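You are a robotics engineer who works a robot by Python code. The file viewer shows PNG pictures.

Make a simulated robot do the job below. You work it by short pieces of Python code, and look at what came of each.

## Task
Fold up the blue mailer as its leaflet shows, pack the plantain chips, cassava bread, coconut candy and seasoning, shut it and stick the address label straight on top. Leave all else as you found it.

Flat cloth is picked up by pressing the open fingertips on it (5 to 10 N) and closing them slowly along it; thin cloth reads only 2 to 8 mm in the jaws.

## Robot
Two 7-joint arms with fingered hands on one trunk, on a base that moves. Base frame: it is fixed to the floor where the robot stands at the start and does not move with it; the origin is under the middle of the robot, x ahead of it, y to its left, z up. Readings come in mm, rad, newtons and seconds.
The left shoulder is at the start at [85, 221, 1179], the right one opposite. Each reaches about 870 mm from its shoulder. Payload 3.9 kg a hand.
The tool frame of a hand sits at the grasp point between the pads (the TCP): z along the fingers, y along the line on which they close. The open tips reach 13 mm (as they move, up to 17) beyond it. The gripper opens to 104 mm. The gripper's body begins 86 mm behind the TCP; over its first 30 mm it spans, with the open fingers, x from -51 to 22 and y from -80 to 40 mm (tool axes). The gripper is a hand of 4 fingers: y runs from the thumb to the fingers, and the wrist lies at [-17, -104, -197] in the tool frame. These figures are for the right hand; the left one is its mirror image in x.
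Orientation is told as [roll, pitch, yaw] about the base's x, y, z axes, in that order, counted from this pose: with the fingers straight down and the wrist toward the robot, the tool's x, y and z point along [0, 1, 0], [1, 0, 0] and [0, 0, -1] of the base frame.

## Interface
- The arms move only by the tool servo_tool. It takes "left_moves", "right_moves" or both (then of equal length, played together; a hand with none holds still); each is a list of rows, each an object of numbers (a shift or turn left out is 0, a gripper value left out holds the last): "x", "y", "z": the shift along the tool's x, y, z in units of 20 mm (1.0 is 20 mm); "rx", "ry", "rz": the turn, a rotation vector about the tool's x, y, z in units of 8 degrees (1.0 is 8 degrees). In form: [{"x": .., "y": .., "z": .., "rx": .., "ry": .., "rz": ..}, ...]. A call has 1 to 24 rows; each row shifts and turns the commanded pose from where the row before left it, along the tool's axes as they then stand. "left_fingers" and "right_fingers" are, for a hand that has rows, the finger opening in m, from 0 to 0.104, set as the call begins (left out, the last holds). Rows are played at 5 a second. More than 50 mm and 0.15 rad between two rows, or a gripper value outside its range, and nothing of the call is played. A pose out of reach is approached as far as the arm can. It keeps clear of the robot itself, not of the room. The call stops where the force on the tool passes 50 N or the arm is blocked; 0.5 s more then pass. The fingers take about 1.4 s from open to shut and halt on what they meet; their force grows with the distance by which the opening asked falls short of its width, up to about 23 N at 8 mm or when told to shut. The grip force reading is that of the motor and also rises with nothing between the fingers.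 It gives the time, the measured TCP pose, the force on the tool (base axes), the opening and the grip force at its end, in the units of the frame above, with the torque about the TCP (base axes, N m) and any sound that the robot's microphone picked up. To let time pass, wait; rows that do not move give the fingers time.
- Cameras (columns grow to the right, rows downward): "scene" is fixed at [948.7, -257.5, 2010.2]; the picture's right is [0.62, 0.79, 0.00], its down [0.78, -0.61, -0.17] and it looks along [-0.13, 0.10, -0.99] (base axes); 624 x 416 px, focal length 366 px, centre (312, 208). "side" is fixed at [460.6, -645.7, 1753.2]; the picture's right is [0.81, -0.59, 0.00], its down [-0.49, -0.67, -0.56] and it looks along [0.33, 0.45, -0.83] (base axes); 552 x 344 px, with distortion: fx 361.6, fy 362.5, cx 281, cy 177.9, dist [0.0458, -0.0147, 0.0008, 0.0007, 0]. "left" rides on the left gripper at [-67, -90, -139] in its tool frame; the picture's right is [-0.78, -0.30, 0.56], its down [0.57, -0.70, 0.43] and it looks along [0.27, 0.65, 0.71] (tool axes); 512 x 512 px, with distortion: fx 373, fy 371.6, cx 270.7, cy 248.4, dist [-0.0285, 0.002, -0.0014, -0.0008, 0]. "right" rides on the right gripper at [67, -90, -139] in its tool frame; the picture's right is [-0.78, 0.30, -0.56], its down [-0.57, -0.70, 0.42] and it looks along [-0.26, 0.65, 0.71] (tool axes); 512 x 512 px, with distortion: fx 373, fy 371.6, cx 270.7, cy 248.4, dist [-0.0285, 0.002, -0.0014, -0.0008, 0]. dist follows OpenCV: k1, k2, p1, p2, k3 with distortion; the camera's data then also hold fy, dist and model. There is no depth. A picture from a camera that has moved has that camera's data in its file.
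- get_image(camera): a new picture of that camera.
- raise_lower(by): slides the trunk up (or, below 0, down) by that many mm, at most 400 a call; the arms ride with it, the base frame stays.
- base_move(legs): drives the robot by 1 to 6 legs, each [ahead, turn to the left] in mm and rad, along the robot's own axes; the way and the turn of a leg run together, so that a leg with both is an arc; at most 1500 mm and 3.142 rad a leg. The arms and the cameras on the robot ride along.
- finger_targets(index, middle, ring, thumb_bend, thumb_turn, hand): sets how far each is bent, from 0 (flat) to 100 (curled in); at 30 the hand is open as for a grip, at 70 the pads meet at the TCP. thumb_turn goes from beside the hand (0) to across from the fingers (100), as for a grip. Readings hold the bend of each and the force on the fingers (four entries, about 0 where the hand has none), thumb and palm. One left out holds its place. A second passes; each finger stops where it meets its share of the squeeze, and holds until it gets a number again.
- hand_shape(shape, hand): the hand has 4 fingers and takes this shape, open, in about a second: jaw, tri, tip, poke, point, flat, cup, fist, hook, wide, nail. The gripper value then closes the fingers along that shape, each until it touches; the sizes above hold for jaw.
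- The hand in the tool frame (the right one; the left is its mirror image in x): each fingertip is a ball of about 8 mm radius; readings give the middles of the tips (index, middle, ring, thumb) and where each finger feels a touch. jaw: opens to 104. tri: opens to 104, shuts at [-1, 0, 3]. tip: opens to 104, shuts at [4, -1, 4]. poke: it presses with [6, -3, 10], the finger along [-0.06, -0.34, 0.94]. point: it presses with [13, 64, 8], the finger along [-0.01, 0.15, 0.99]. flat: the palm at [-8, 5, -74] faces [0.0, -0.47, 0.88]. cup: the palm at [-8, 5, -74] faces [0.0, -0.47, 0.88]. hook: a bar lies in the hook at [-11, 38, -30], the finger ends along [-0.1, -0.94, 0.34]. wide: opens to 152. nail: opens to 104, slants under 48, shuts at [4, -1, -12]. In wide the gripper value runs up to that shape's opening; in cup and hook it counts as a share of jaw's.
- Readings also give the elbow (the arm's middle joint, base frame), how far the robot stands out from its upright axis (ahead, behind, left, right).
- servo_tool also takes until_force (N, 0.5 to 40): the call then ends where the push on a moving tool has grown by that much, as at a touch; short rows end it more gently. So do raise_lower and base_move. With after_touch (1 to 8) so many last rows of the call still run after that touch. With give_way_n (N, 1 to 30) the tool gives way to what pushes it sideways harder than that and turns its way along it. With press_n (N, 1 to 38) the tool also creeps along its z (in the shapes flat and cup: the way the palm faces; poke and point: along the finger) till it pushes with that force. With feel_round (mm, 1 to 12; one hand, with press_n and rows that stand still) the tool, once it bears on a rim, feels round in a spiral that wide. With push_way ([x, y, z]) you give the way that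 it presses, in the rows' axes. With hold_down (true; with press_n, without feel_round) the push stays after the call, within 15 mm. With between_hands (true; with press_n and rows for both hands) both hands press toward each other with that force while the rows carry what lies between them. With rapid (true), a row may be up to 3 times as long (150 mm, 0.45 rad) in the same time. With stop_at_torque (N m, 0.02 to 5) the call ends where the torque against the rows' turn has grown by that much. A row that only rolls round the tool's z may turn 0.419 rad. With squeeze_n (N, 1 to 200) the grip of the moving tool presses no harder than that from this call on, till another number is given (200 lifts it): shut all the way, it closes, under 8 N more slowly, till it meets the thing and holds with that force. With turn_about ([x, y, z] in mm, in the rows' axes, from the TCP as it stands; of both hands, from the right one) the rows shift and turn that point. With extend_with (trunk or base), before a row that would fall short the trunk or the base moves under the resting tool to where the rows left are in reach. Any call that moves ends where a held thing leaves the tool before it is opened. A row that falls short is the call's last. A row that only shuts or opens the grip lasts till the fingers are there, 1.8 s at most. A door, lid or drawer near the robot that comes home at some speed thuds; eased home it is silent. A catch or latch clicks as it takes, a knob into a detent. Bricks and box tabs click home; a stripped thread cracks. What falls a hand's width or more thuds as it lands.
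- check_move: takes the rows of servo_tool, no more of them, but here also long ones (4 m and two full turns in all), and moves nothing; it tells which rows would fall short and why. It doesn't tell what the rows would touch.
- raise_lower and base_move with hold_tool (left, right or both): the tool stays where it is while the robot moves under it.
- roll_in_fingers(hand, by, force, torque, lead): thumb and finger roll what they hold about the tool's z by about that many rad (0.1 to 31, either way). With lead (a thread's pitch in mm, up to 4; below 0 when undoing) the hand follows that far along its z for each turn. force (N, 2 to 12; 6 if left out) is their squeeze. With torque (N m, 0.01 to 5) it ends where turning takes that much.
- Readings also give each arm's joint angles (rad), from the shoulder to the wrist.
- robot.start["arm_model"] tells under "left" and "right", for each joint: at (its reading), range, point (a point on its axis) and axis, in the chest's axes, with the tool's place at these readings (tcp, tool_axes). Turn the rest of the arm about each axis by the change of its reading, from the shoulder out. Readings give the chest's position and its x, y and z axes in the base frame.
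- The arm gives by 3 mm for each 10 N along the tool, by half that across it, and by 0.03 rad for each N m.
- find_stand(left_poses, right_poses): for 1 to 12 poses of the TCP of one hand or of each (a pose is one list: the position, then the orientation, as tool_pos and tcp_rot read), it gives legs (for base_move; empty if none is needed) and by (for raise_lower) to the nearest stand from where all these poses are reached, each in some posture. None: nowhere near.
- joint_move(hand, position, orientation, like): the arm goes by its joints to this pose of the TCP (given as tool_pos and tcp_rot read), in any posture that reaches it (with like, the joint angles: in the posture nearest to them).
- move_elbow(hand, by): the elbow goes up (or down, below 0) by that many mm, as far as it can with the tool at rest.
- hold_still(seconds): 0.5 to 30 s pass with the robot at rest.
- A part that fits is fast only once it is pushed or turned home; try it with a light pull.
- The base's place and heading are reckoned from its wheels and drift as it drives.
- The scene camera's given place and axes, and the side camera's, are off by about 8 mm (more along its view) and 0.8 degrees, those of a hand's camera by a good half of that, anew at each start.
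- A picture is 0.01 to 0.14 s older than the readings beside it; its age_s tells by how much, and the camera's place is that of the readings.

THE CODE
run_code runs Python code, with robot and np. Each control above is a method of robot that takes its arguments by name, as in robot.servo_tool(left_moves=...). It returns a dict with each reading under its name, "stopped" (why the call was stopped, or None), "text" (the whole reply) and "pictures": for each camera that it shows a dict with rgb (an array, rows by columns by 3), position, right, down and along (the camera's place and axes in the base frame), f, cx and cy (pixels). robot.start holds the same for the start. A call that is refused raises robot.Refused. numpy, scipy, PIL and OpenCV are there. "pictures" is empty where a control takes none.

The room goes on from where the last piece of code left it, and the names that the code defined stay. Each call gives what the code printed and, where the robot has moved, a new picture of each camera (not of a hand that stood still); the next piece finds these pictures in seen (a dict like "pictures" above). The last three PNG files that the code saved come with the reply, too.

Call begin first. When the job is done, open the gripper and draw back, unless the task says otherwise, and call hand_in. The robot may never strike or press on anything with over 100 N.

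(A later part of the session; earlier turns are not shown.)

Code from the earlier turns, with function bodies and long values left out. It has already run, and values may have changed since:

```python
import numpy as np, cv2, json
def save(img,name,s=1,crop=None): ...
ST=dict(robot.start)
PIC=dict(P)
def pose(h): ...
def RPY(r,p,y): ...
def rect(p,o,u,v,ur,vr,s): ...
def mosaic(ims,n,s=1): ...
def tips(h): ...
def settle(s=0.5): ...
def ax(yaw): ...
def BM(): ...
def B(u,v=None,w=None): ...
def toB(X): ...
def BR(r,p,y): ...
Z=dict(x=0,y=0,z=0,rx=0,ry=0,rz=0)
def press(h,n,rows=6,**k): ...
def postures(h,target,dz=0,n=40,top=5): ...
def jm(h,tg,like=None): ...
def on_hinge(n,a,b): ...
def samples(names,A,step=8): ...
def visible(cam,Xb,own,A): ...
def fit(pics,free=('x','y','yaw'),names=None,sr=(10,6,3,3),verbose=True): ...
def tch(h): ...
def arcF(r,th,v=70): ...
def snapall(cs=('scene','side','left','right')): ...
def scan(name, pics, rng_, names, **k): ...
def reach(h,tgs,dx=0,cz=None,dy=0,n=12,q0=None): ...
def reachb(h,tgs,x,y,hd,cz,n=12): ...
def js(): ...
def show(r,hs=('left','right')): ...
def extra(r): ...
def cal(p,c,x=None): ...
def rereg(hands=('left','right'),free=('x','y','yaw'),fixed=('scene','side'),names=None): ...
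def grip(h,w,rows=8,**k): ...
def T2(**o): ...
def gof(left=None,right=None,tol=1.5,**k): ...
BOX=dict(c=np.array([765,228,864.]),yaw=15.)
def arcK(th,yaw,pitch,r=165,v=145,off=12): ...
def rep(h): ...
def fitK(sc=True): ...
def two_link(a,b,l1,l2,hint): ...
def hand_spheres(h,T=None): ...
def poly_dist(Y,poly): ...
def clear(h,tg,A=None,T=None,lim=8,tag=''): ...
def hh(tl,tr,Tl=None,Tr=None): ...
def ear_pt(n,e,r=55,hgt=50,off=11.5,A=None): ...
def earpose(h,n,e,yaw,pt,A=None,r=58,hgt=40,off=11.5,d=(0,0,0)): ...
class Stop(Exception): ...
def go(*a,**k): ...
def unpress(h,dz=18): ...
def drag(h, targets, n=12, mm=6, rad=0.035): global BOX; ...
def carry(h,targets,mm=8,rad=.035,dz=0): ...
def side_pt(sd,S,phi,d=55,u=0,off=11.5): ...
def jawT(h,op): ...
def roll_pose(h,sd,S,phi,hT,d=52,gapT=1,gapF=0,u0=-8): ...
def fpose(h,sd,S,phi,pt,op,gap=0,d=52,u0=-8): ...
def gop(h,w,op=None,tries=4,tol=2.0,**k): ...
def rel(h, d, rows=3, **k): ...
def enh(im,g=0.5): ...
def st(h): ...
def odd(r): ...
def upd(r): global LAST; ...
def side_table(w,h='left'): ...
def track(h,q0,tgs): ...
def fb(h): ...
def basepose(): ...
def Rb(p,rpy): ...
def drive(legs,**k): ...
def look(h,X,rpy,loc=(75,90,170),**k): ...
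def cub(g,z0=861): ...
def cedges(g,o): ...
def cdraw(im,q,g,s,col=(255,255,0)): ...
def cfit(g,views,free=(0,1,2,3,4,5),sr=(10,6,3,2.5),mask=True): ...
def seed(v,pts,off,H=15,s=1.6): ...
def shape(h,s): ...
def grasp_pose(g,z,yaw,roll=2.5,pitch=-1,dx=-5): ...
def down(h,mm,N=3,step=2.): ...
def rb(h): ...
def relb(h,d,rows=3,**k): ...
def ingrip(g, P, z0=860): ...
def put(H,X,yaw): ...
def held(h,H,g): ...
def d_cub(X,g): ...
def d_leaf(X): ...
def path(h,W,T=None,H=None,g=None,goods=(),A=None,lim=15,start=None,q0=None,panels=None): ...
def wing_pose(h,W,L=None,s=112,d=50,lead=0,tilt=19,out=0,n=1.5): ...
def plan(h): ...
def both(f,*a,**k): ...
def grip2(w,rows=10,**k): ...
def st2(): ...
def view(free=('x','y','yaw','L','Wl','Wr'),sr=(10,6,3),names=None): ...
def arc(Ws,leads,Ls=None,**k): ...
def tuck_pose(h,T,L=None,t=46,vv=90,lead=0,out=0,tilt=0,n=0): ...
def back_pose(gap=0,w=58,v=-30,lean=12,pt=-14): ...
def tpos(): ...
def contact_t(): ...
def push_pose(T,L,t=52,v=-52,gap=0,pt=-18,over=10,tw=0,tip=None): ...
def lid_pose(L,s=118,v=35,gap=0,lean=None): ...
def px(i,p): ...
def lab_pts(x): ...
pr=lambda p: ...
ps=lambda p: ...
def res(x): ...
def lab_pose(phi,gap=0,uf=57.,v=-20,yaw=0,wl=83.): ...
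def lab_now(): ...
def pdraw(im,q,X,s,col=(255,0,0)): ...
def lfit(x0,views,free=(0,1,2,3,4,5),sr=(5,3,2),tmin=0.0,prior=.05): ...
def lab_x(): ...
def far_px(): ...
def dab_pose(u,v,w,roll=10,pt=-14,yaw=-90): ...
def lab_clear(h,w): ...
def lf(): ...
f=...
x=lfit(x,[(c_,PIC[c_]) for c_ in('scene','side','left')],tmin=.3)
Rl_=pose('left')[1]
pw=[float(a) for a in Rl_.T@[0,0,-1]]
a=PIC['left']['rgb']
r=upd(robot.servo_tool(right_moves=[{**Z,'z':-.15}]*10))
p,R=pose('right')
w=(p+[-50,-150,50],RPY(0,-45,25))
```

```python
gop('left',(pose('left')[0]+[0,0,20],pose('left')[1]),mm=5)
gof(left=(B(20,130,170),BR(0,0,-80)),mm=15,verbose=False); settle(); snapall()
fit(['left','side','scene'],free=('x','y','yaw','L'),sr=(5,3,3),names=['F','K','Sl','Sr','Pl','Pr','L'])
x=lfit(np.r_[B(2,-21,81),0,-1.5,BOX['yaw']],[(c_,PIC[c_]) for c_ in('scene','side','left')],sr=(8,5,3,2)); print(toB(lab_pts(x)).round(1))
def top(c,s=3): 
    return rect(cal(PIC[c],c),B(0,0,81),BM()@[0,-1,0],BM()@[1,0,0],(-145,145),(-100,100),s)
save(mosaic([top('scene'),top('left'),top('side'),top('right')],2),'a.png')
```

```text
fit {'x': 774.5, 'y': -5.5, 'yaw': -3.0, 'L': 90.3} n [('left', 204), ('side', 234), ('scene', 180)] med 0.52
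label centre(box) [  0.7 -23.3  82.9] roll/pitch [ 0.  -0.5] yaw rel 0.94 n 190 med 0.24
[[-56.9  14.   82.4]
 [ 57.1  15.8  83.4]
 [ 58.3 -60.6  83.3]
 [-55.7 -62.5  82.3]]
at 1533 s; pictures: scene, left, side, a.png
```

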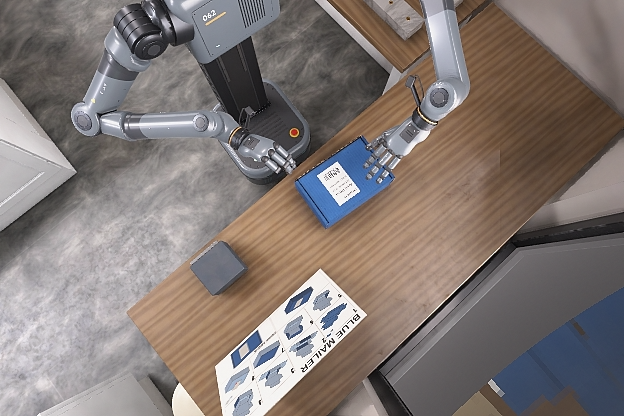

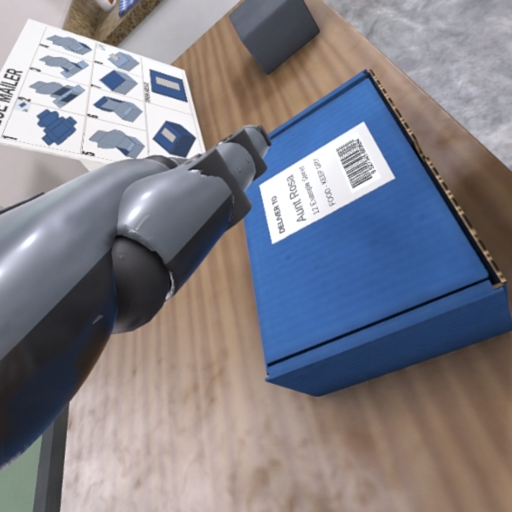

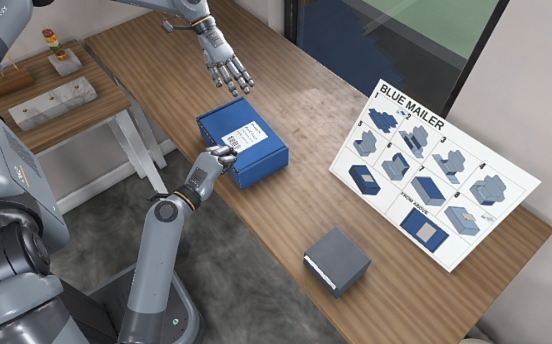

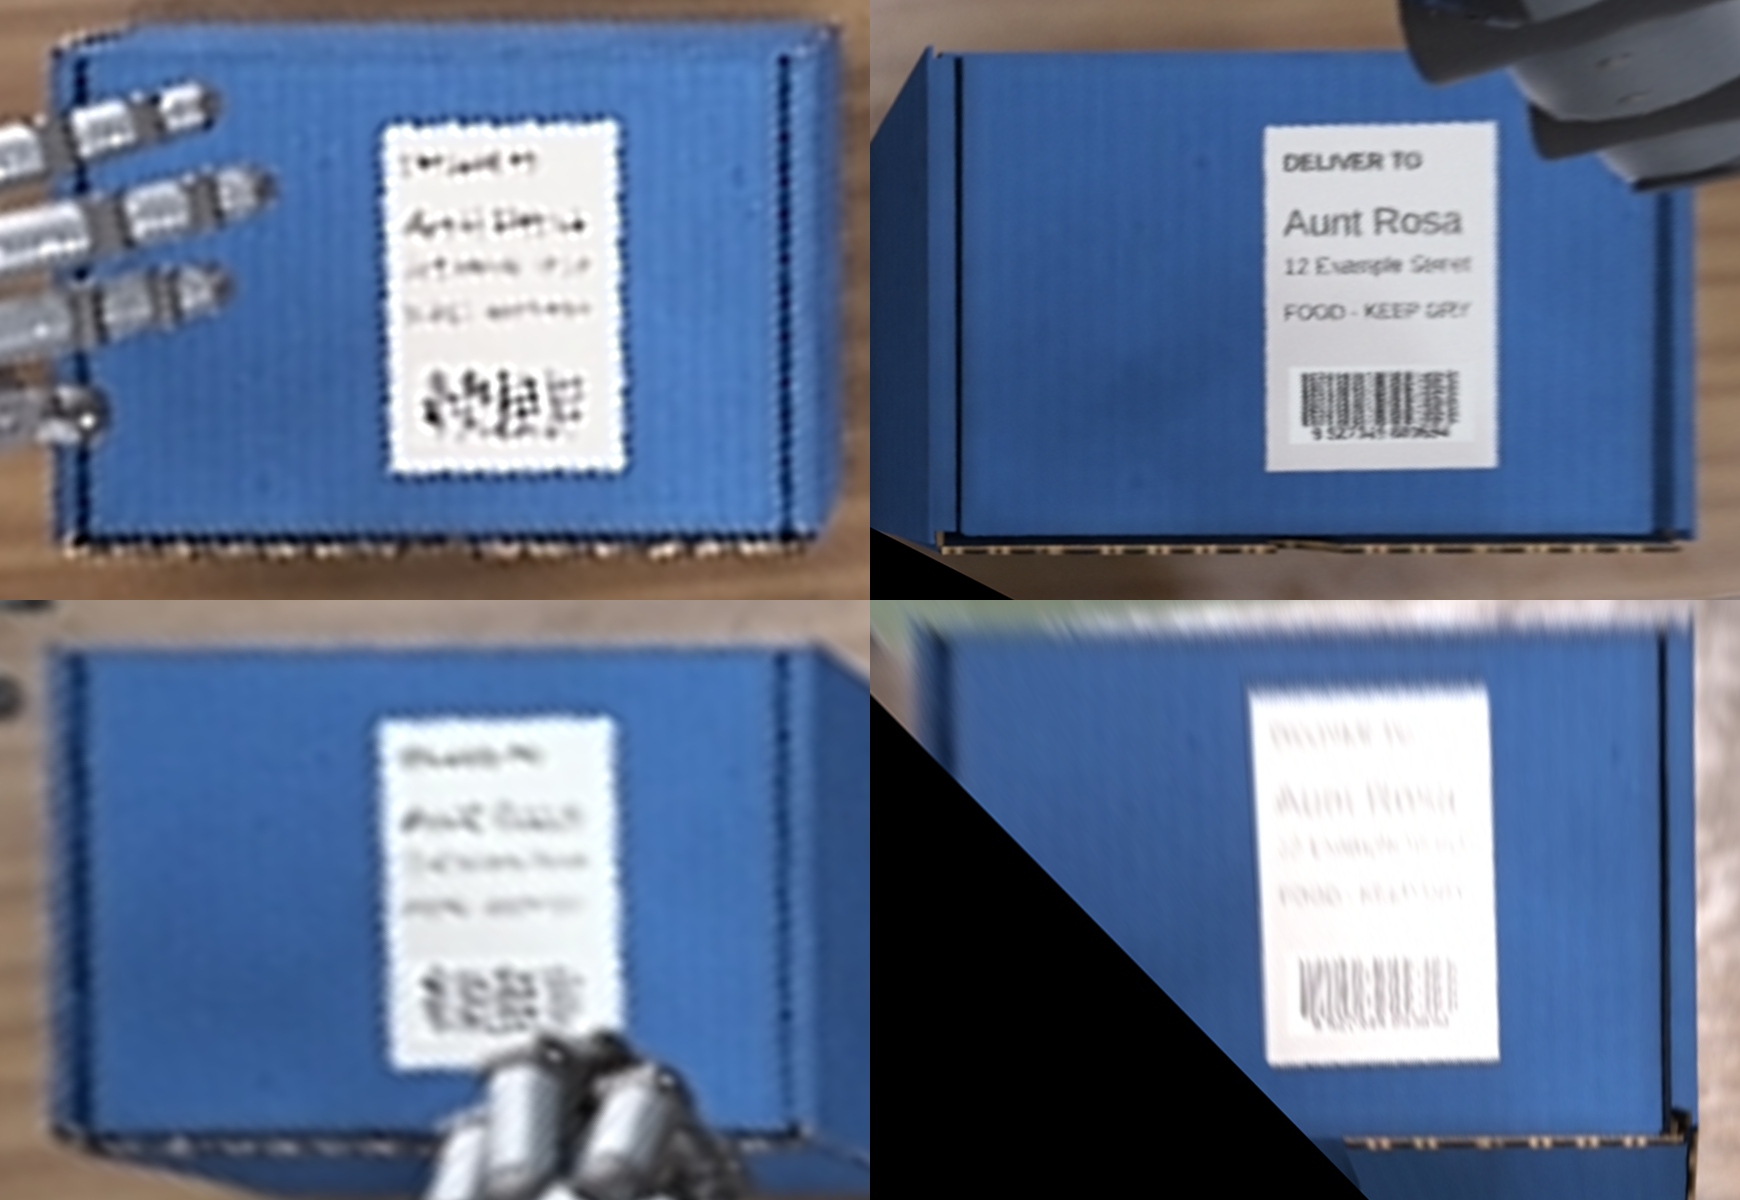

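```python
ITL=np.array(ST['left_fingertips'][0],float); kw=dict(roll=0,yaw=-72,pt=-4)
pts=[(1,-23),(44,-48),(44,2),(-42,2),(-42,-48),(0,-23)]
w=dab_pose(-42,-48,80,**kw); print('hands',hh(w,pose('right'))); clear('left',w,lim=20)
ok=hh(w,pose('right'))[0]>25
def dab(u,v,N=6):
    gof(left=dab_pose(u,v,92,**kw),mm=12,verbose=False)
    r=down('left',24,N=N,step=1.5); settle(.8); print('  at',u,v,'tip',toB(tips('left'))[0].round(1),'F',ST['left_mean force'],'ff',ST['left_finger forces'])
    gop('left',dab_pose(u,v,100,**kw),mm=8,tol=5)
if ok:
    go(left=dab_pose(1,-10,115,**kw),mm=15,verbose=False)
    dab(*pts[0])
    snapall(); x=lfit(x,[(c_,PIC[c_]) for c_ in('scene','side','left')],sr=(4,3,2))
```

```text
hands (89, 'idx1', 'idxT')
 L:idxT=-6 L:midT=-1 L:ringT=1 L:idx2=5 L:mid2=7 L:ring2=9
down: stopped in row 16 (left hand): the force on the tool changed by as muc
  at 1 -23 tip [ -0.4 -27.1  86.6] F [-0.28, 1.18, 3.01] ff [2.7, 0.0, 0.0, 0.0, 0.0, 0.0]
label centre(box) [  1.3 -23.1  80.9] roll/pitch [ 0.  -1.8] yaw rel 1.15 n 156 med 0.24
at 1545 s; pictures: scene, left, side
```

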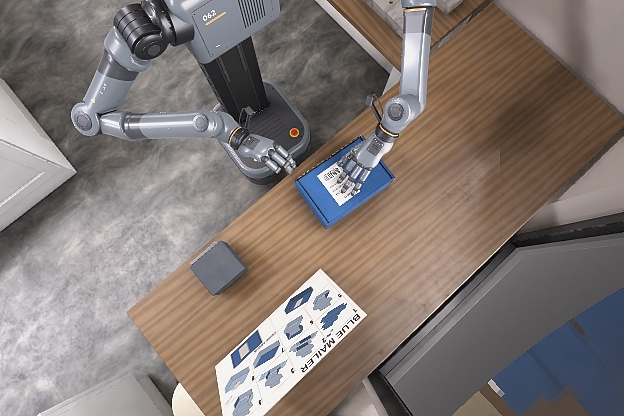

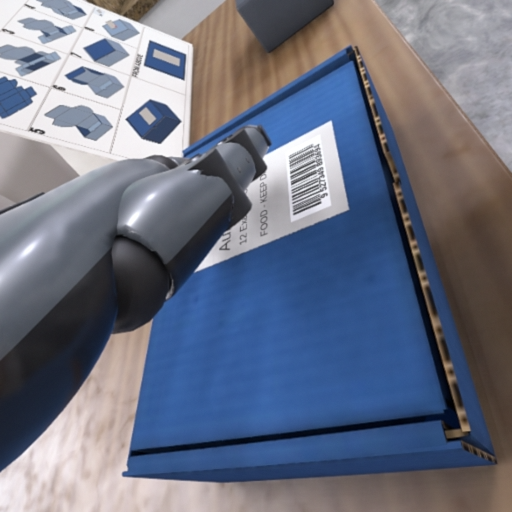

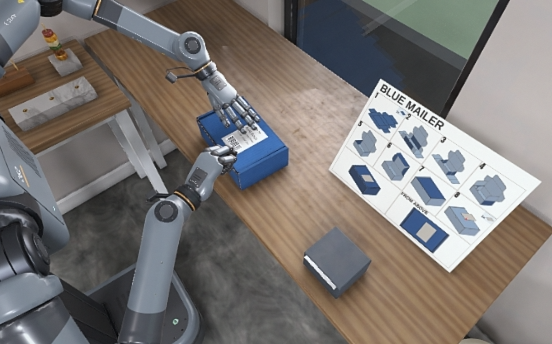

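```python
kw=dict(roll=0,yaw=-72,pt=-14)
def dab(u,v,N=5):
    gof(left=dab_pose(u,v,88,**kw),mm=12,verbose=False)
    pw=[float(a) for a in pose('left')[1].T@[0,0,-1]]
    r=down('left',15,N=2,step=1.5)
    r=upd(robot.servo_tool(left_moves=[Z]*8,press_n=N,push_way=pw)); extra(r); settle()
    t=toB(tips('left'))[0]; print('  at',u,v,'tip',t.round(1),'F',ST['left_mean force'],'ff',ST['left_finger forces'])
    gop('left',dab_pose(u,v,100,**kw),mm=8,tol=5); return t
for u,v in [(44,-44),(44,4),(0,-20),(-42,4),(-42,-44)]:
    t=dab(u,v)
    if t[2]<80: print('lid low'); break
gof(left=(B(20,130,170),BR(0,0,-80)),mm=15,verbose=False); settle(); snapall()
fit(['left','side','scene'],free=('x','y','yaw','L'),sr=(5,3,3),names=['F','K','Sl','Sr','Pl','Pr','L'])
x=lfit(x,[(c_,PIC[c_]) for c_ in('scene','side','left')],sr=(6,4,3,2)); print(toB(lab_pts(x)).round(1))
```

```text
down: stopped in row 10 (left hand): the force on the tool changed by as muc
  at 44 -44 tip [ 43.4 -47.6  87. ] F [-0.89, 0.65, 3.3] ff [3.8, 0.0, 0.0, 0.1, 0.0, 0.1]
down: stopped in row 10 (left hand): the force on the tool changed by as muc
  at 44 4 tip [43.7  3.8 87.2] F [-0.49, 1.49, 3.9] ff [3.7, 0.0, 0.0, 0.1, 0.0, 0.1]
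down: stopped in row 10 (left hand): the force on the tool changed by as muc
  at 0 -20 tip [  1.  -23.9  85.7] F [-0.03, 0.83, 4.01] ff [3.6, 0.1, 0.0, 0.0, 0.0, 0.0]
down: None
  at -42 4 tip [-44.8   0.   84.5] F [0.06, 0.68, 4.13] ff [3.7, 0.3, 0.2, 0.0, 0.0, 0.0]
down: None
  at -42 -44 tip [-42.1 -50.8  83.5] F [-0.32, 1.34, 4.07] ff [2.0, 1.0, 1.1, 0.0, 0.0, 0.0]
fit {'x': 775.2, 'y': -5.0, 'yaw': -3.1, 'L': 90.7} n [('left', 220), ('side', 236), ('scene', 187)] med 0.51
label centre(box) [  0.3 -23.7  81.9] roll/pitch [-0.2 -1.6] yaw rel 1.15 n 188 med 0.22
[[-57.4  13.4  80.1]
 [ 56.5  15.7  83.4]
 [ 58.1 -60.8  83.6]
 [-55.9 -63.1  80.4]]
at 1602 s; pictures: scene, left, side
```

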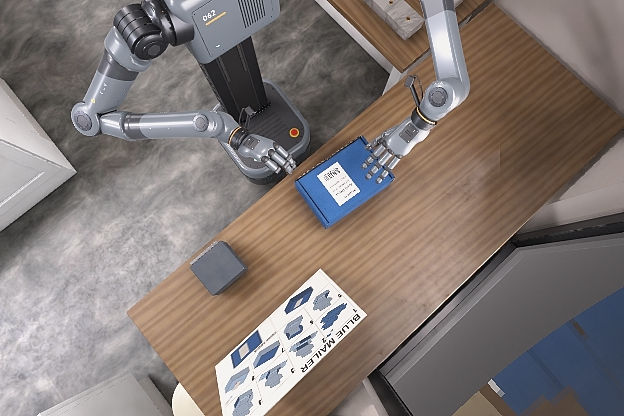

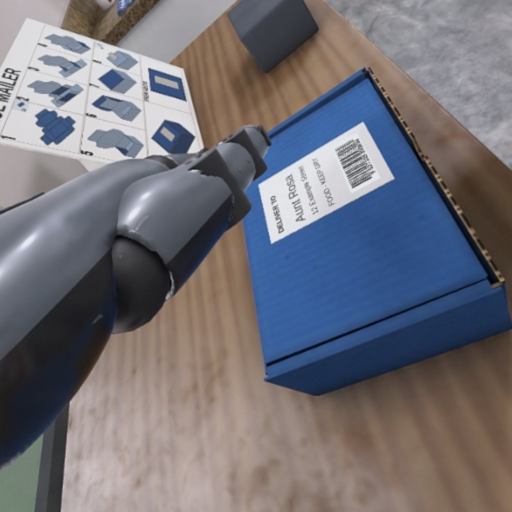

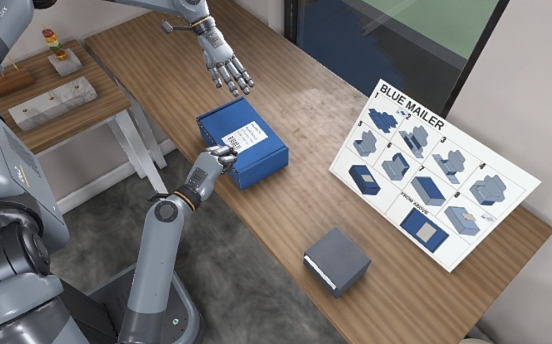

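```python
x_before=toB(x[:3]).copy()
go(left=dab_pose(1,-15,110,**kw),mm=15,verbose=False); gof(left=dab_pose(1,-26,86,**kw),mm=10,verbose=False)
Rl_=pose('left')[1]; pw=[float(a) for a in Rl_.T@[0,0,-1]]
down('left',15,N=2,step=1.5); upd(robot.servo_tool(left_moves=[Z]*5,press_n=4,push_way=pw)); settle(); print(toB(tips('left'))[0].round(1),fb('left'))
t=Rl_.T@(BM()@[0,1.5,0])/20
for k in range(2):
    r=upd(robot.servo_tool(left_moves=[{**Z,'x':float(t[0]),'y':float(t[1]),'z':float(t[2])}]*5,press_n=4,push_way=pw)); extra(r); settle(); print(toB(tips('left'))[0].round(1),fb('left'),ST['left_finger forces'])
gop('left',(pose('left')[0]+[0,0,25],Rl_),mm=8,tol=5)
gof(left=(B(20,130,170),BR(0,0,-80)),mm=15,verbose=False); settle(); snapall()
fit(['left','side','scene'],free=('x','y','yaw','L'),sr=(8,5,3,3),names=['F','K','Sl','Sr','Pl','Pr','L'])
x=lfit(x,[(c_,PIC[c_]) for c_ in('scene','side','left')],sr=(12,8,4,3,2)); print(x_before.round(1),'->',toB(x[:3]).round(1))
save(top('left',4),'a.png')
```

```text
down: None
[  1.6 -33.6  86.5] [-0.   0.3  2.9]
[  1.4 -27.6  84.8] [-0.1 -1.8  3.2] [2.5, 0.6, 0.6, 0.1, 0.1, 0.0]
[  1.2 -20.5  86.1] [-0.  -2.   3.9] [2.2, 0.8, 0.9, 0.1, 0.0, 0.0]
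fit {'x': 775.6, 'y': -5.5, 'yaw': -3.0, 'L': 91.0} n [('left', 205), ('side', 236), ('scene', 181)] med 0.5
label centre(box) [  1.2 -23.3  81.7] roll/pitch [ 0.2 -1.7] yaw rel 1.09 n 189 med 0.19
[  0.3 -23.7  81.9] -> [  1.2 -23.3  81.7]
at 1622 s; pictures: scene, side, a.png
```

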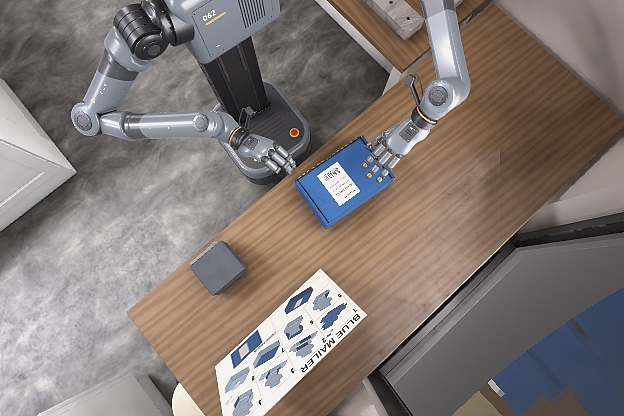

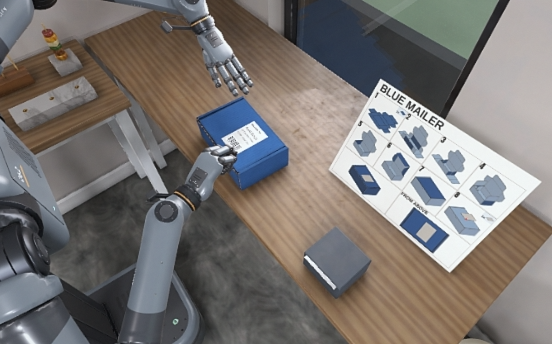

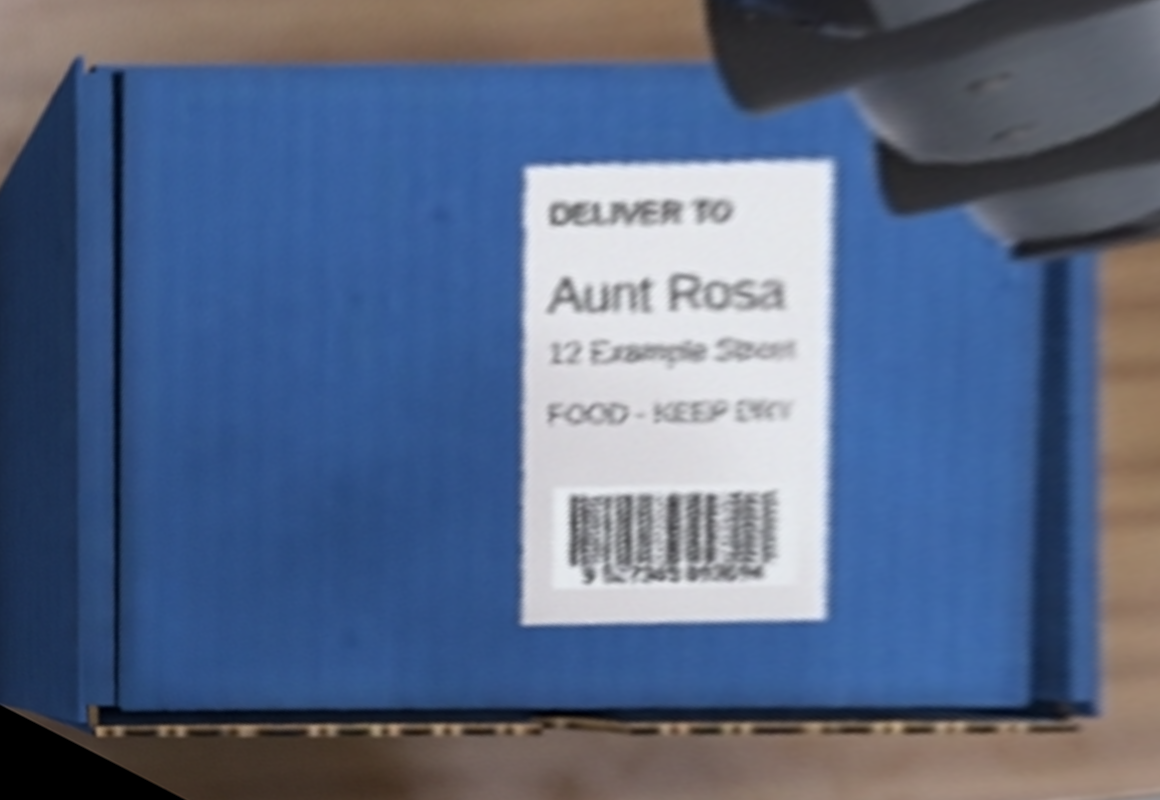

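```python
shape('left','jaw'); grip('left',26,rows=6)
Rp=BR(0,-1,-75)
go(left=(B(-6,-22,135),Rp),mm=15,verbose=False); gof(left=(B(-6,-22,101),Rp),mm=10,verbose=False)
down('left',16,N=2,step=1.5)
r=upd(robot.servo_tool(left_moves=[Z]*14,press_n=8.5)); extra(r); rep('left')
gop('left',(B(-6,-22,135),Rp),mm=8,tol=5)
gof(left=(B(-10,150,190),BR(0,0,-80)),mm=18,lf=80,verbose=False); settle(); snapall()
fit(['left','side','scene'],free=('x','y','yaw','L'),sr=(8,5,3,3),names=['F','K','Sl','Sr','Pl','Pr','L'])
x=lfit(x,[(c_,PIC[c_]) for c_ in('scene','side')],sr=(6,4,3,2))
```

```text
L box [ 19.  129.1 170.7] rpy [  0.3   0.1 -80.1] F [0.1, 0.4, 0.3] w 26.4 ff [0.1, 0.0, 0.0, 0.0, 0.0, 0.1] elb [497, 367, 1306] q [1.7, 1.1, -2.0, 1.2, -0.4, 1.0, 1.7]
down: stopped in row 6 (left hand): the force on the tool changed by as much
   l tips [[-9.0, -44.0, 89.0], [10.0, -39.0, 88.0], [-11.0, 1.0, 88.0]] F [0.72, 0.34, 9.35] ff [0.0, 0.4, 0.0, 0.0, 9.3, 0.1] touch [None, [15.0, -35.0, 79.0], None, [-16.0, 1.0, 79.0]] elb [534.0, 306.0, 1282.0]
fit {'x': 777.5, 'y': -6.8, 'yaw': -2.5, 'L': 91.1} n [('left', 200), ('side', 240), ('scene', 270)] med 0.5
label centre(box) [ -1.7 -22.3  82.4] roll/pitch [ 1. -1.] yaw rel 0.77 n 126 med 0.18
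at 1646 s; pictures: scene, left, side
```

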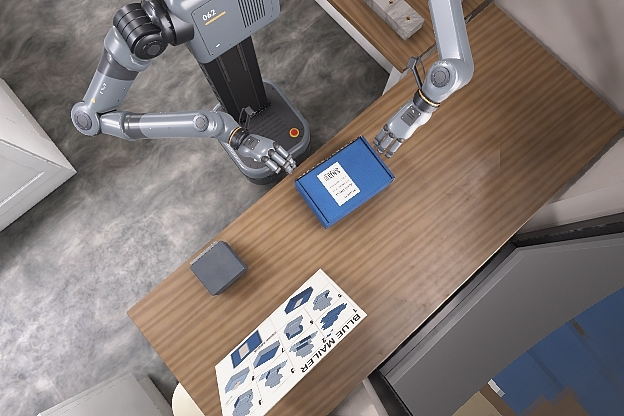

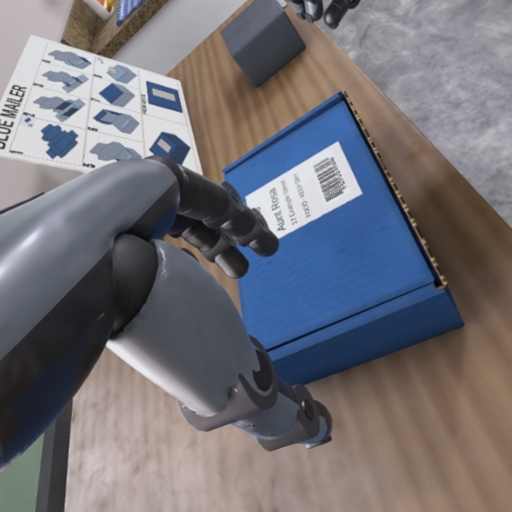

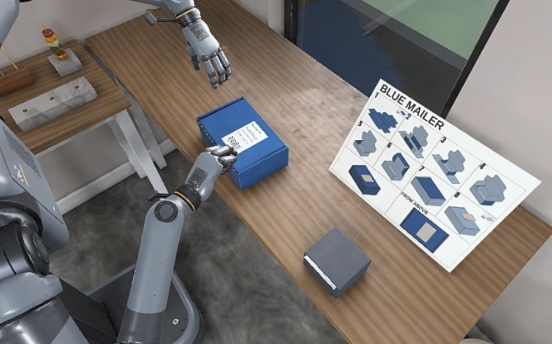

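```python
go(left=(B(-40,170,230),BR(0,0,-80)),mm=18,verbose=False)
upd(robot.raise_lower(by=50)); drive([(-150,0)])
shape('right','jaw'); grip2(100,rows=6)
snapall(); a=PIC['side']['rgb'].copy(); settle(20); snapall()
print('box shift in 20 s',cv2.phaseCorrelate(a[90:200,190:300].mean(2),PIC['side']['rgb'][90:200,190:300].mean(2)))
s0=robot.start['pictures']
save(mosaic([s0['scene']['rgb'],PIC['scene']['rgb'],s0['side']['rgb'],PIC['side']['rgb']],2),'a.png',1.4)
save(mosaic([PIC['side']['rgb'][85:200,185:300],PIC['scene']['rgb'][125:240,288:403]],2),'b.png',6)
print(pose('left')[0].round(),pose('right')[0].round())
```

```text
base [14.4  0.2 -1.7]
box shift in 20 s ((0.007034206905380813, -6.476948624367651e-05), 1.000140557333012)
[ 590.  166. 1143.] [ 512. -129. 1078.]
at 1684 s; pictures: scene, right, left, side, a.png, b.png
```

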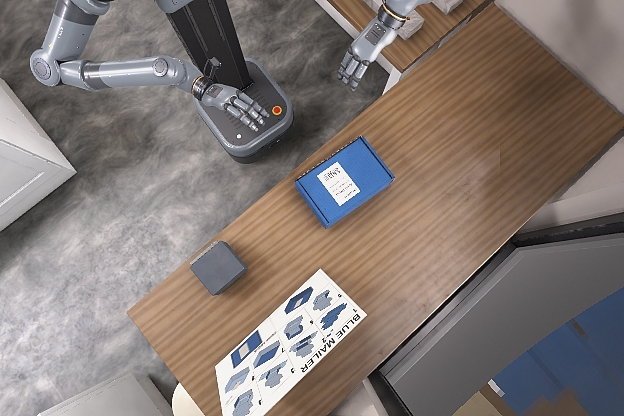

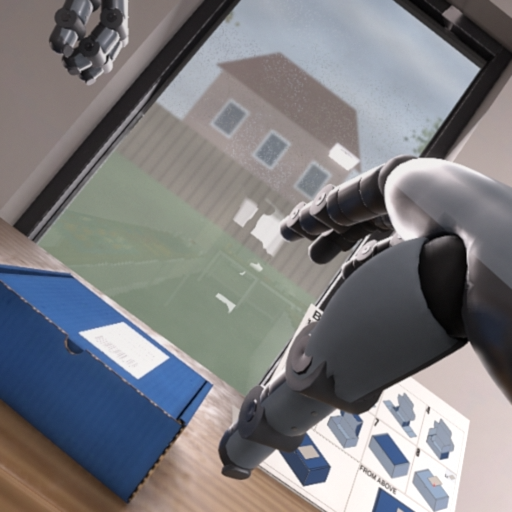

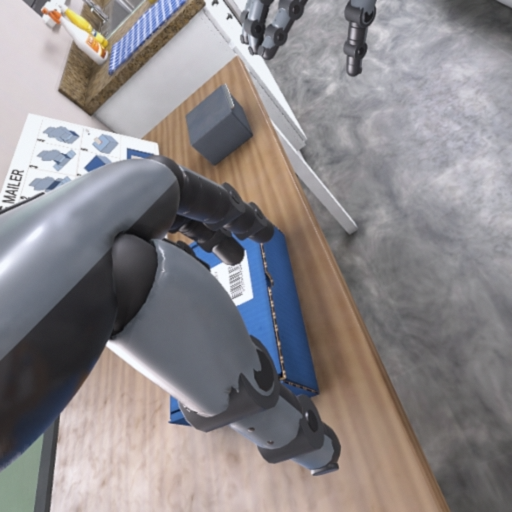

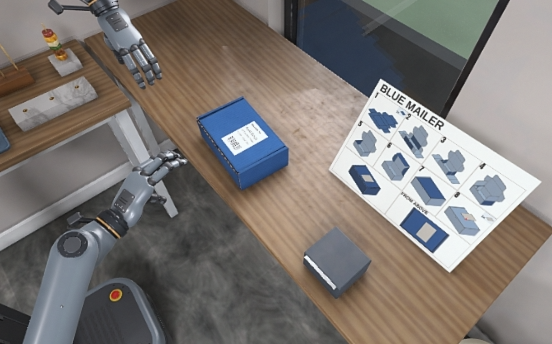

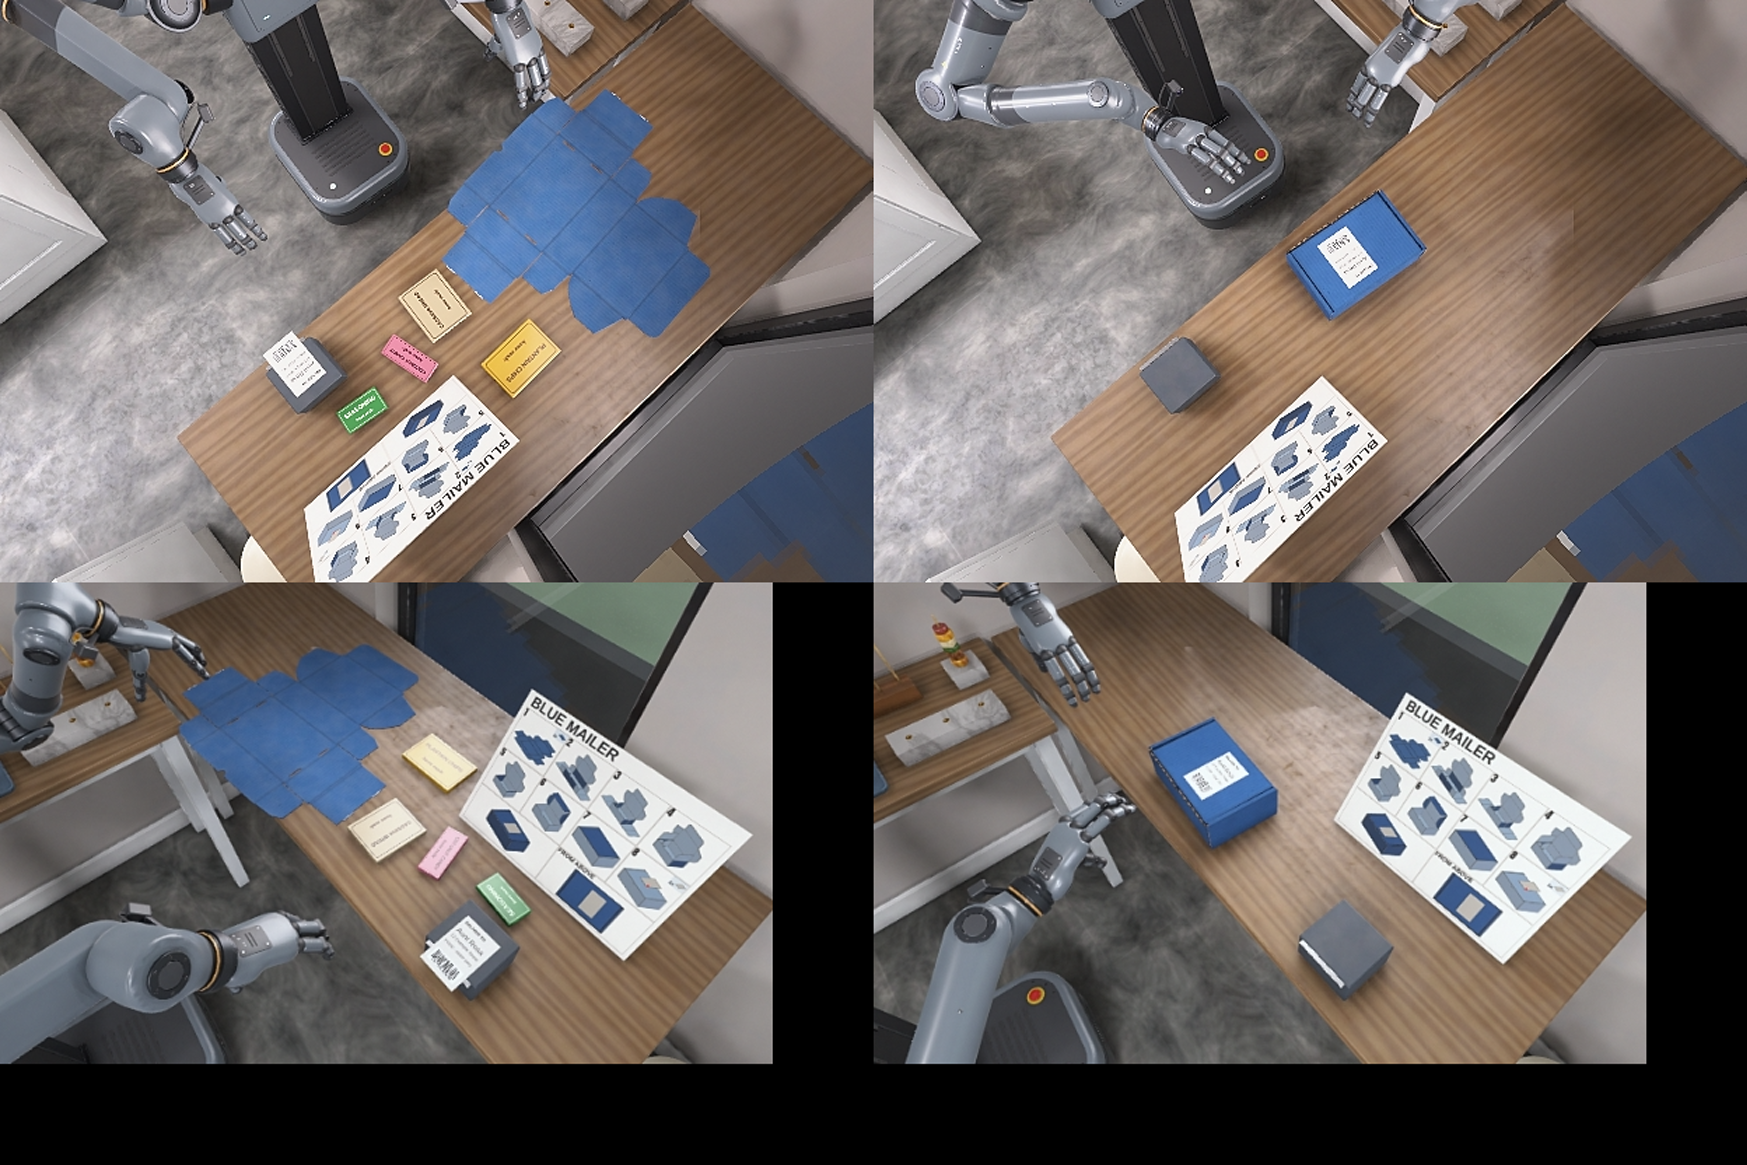

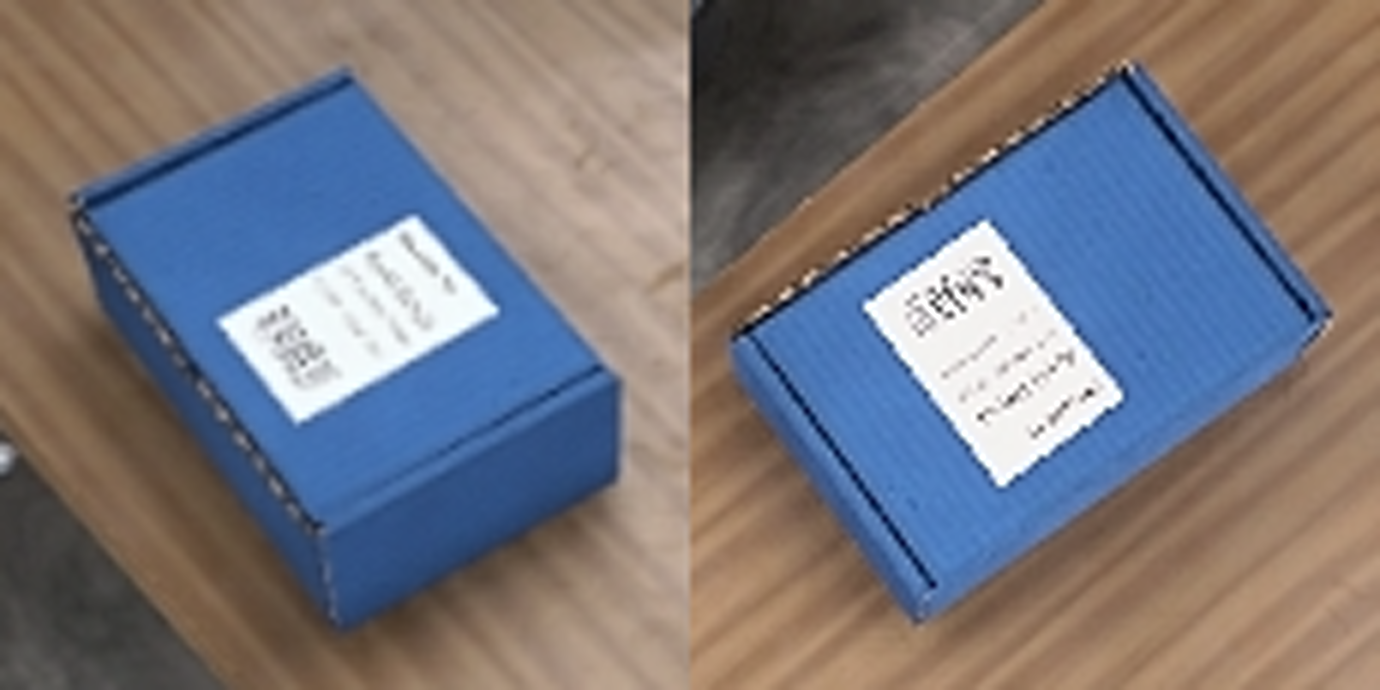

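Request:
hand_in()

```text
Handed in.
```

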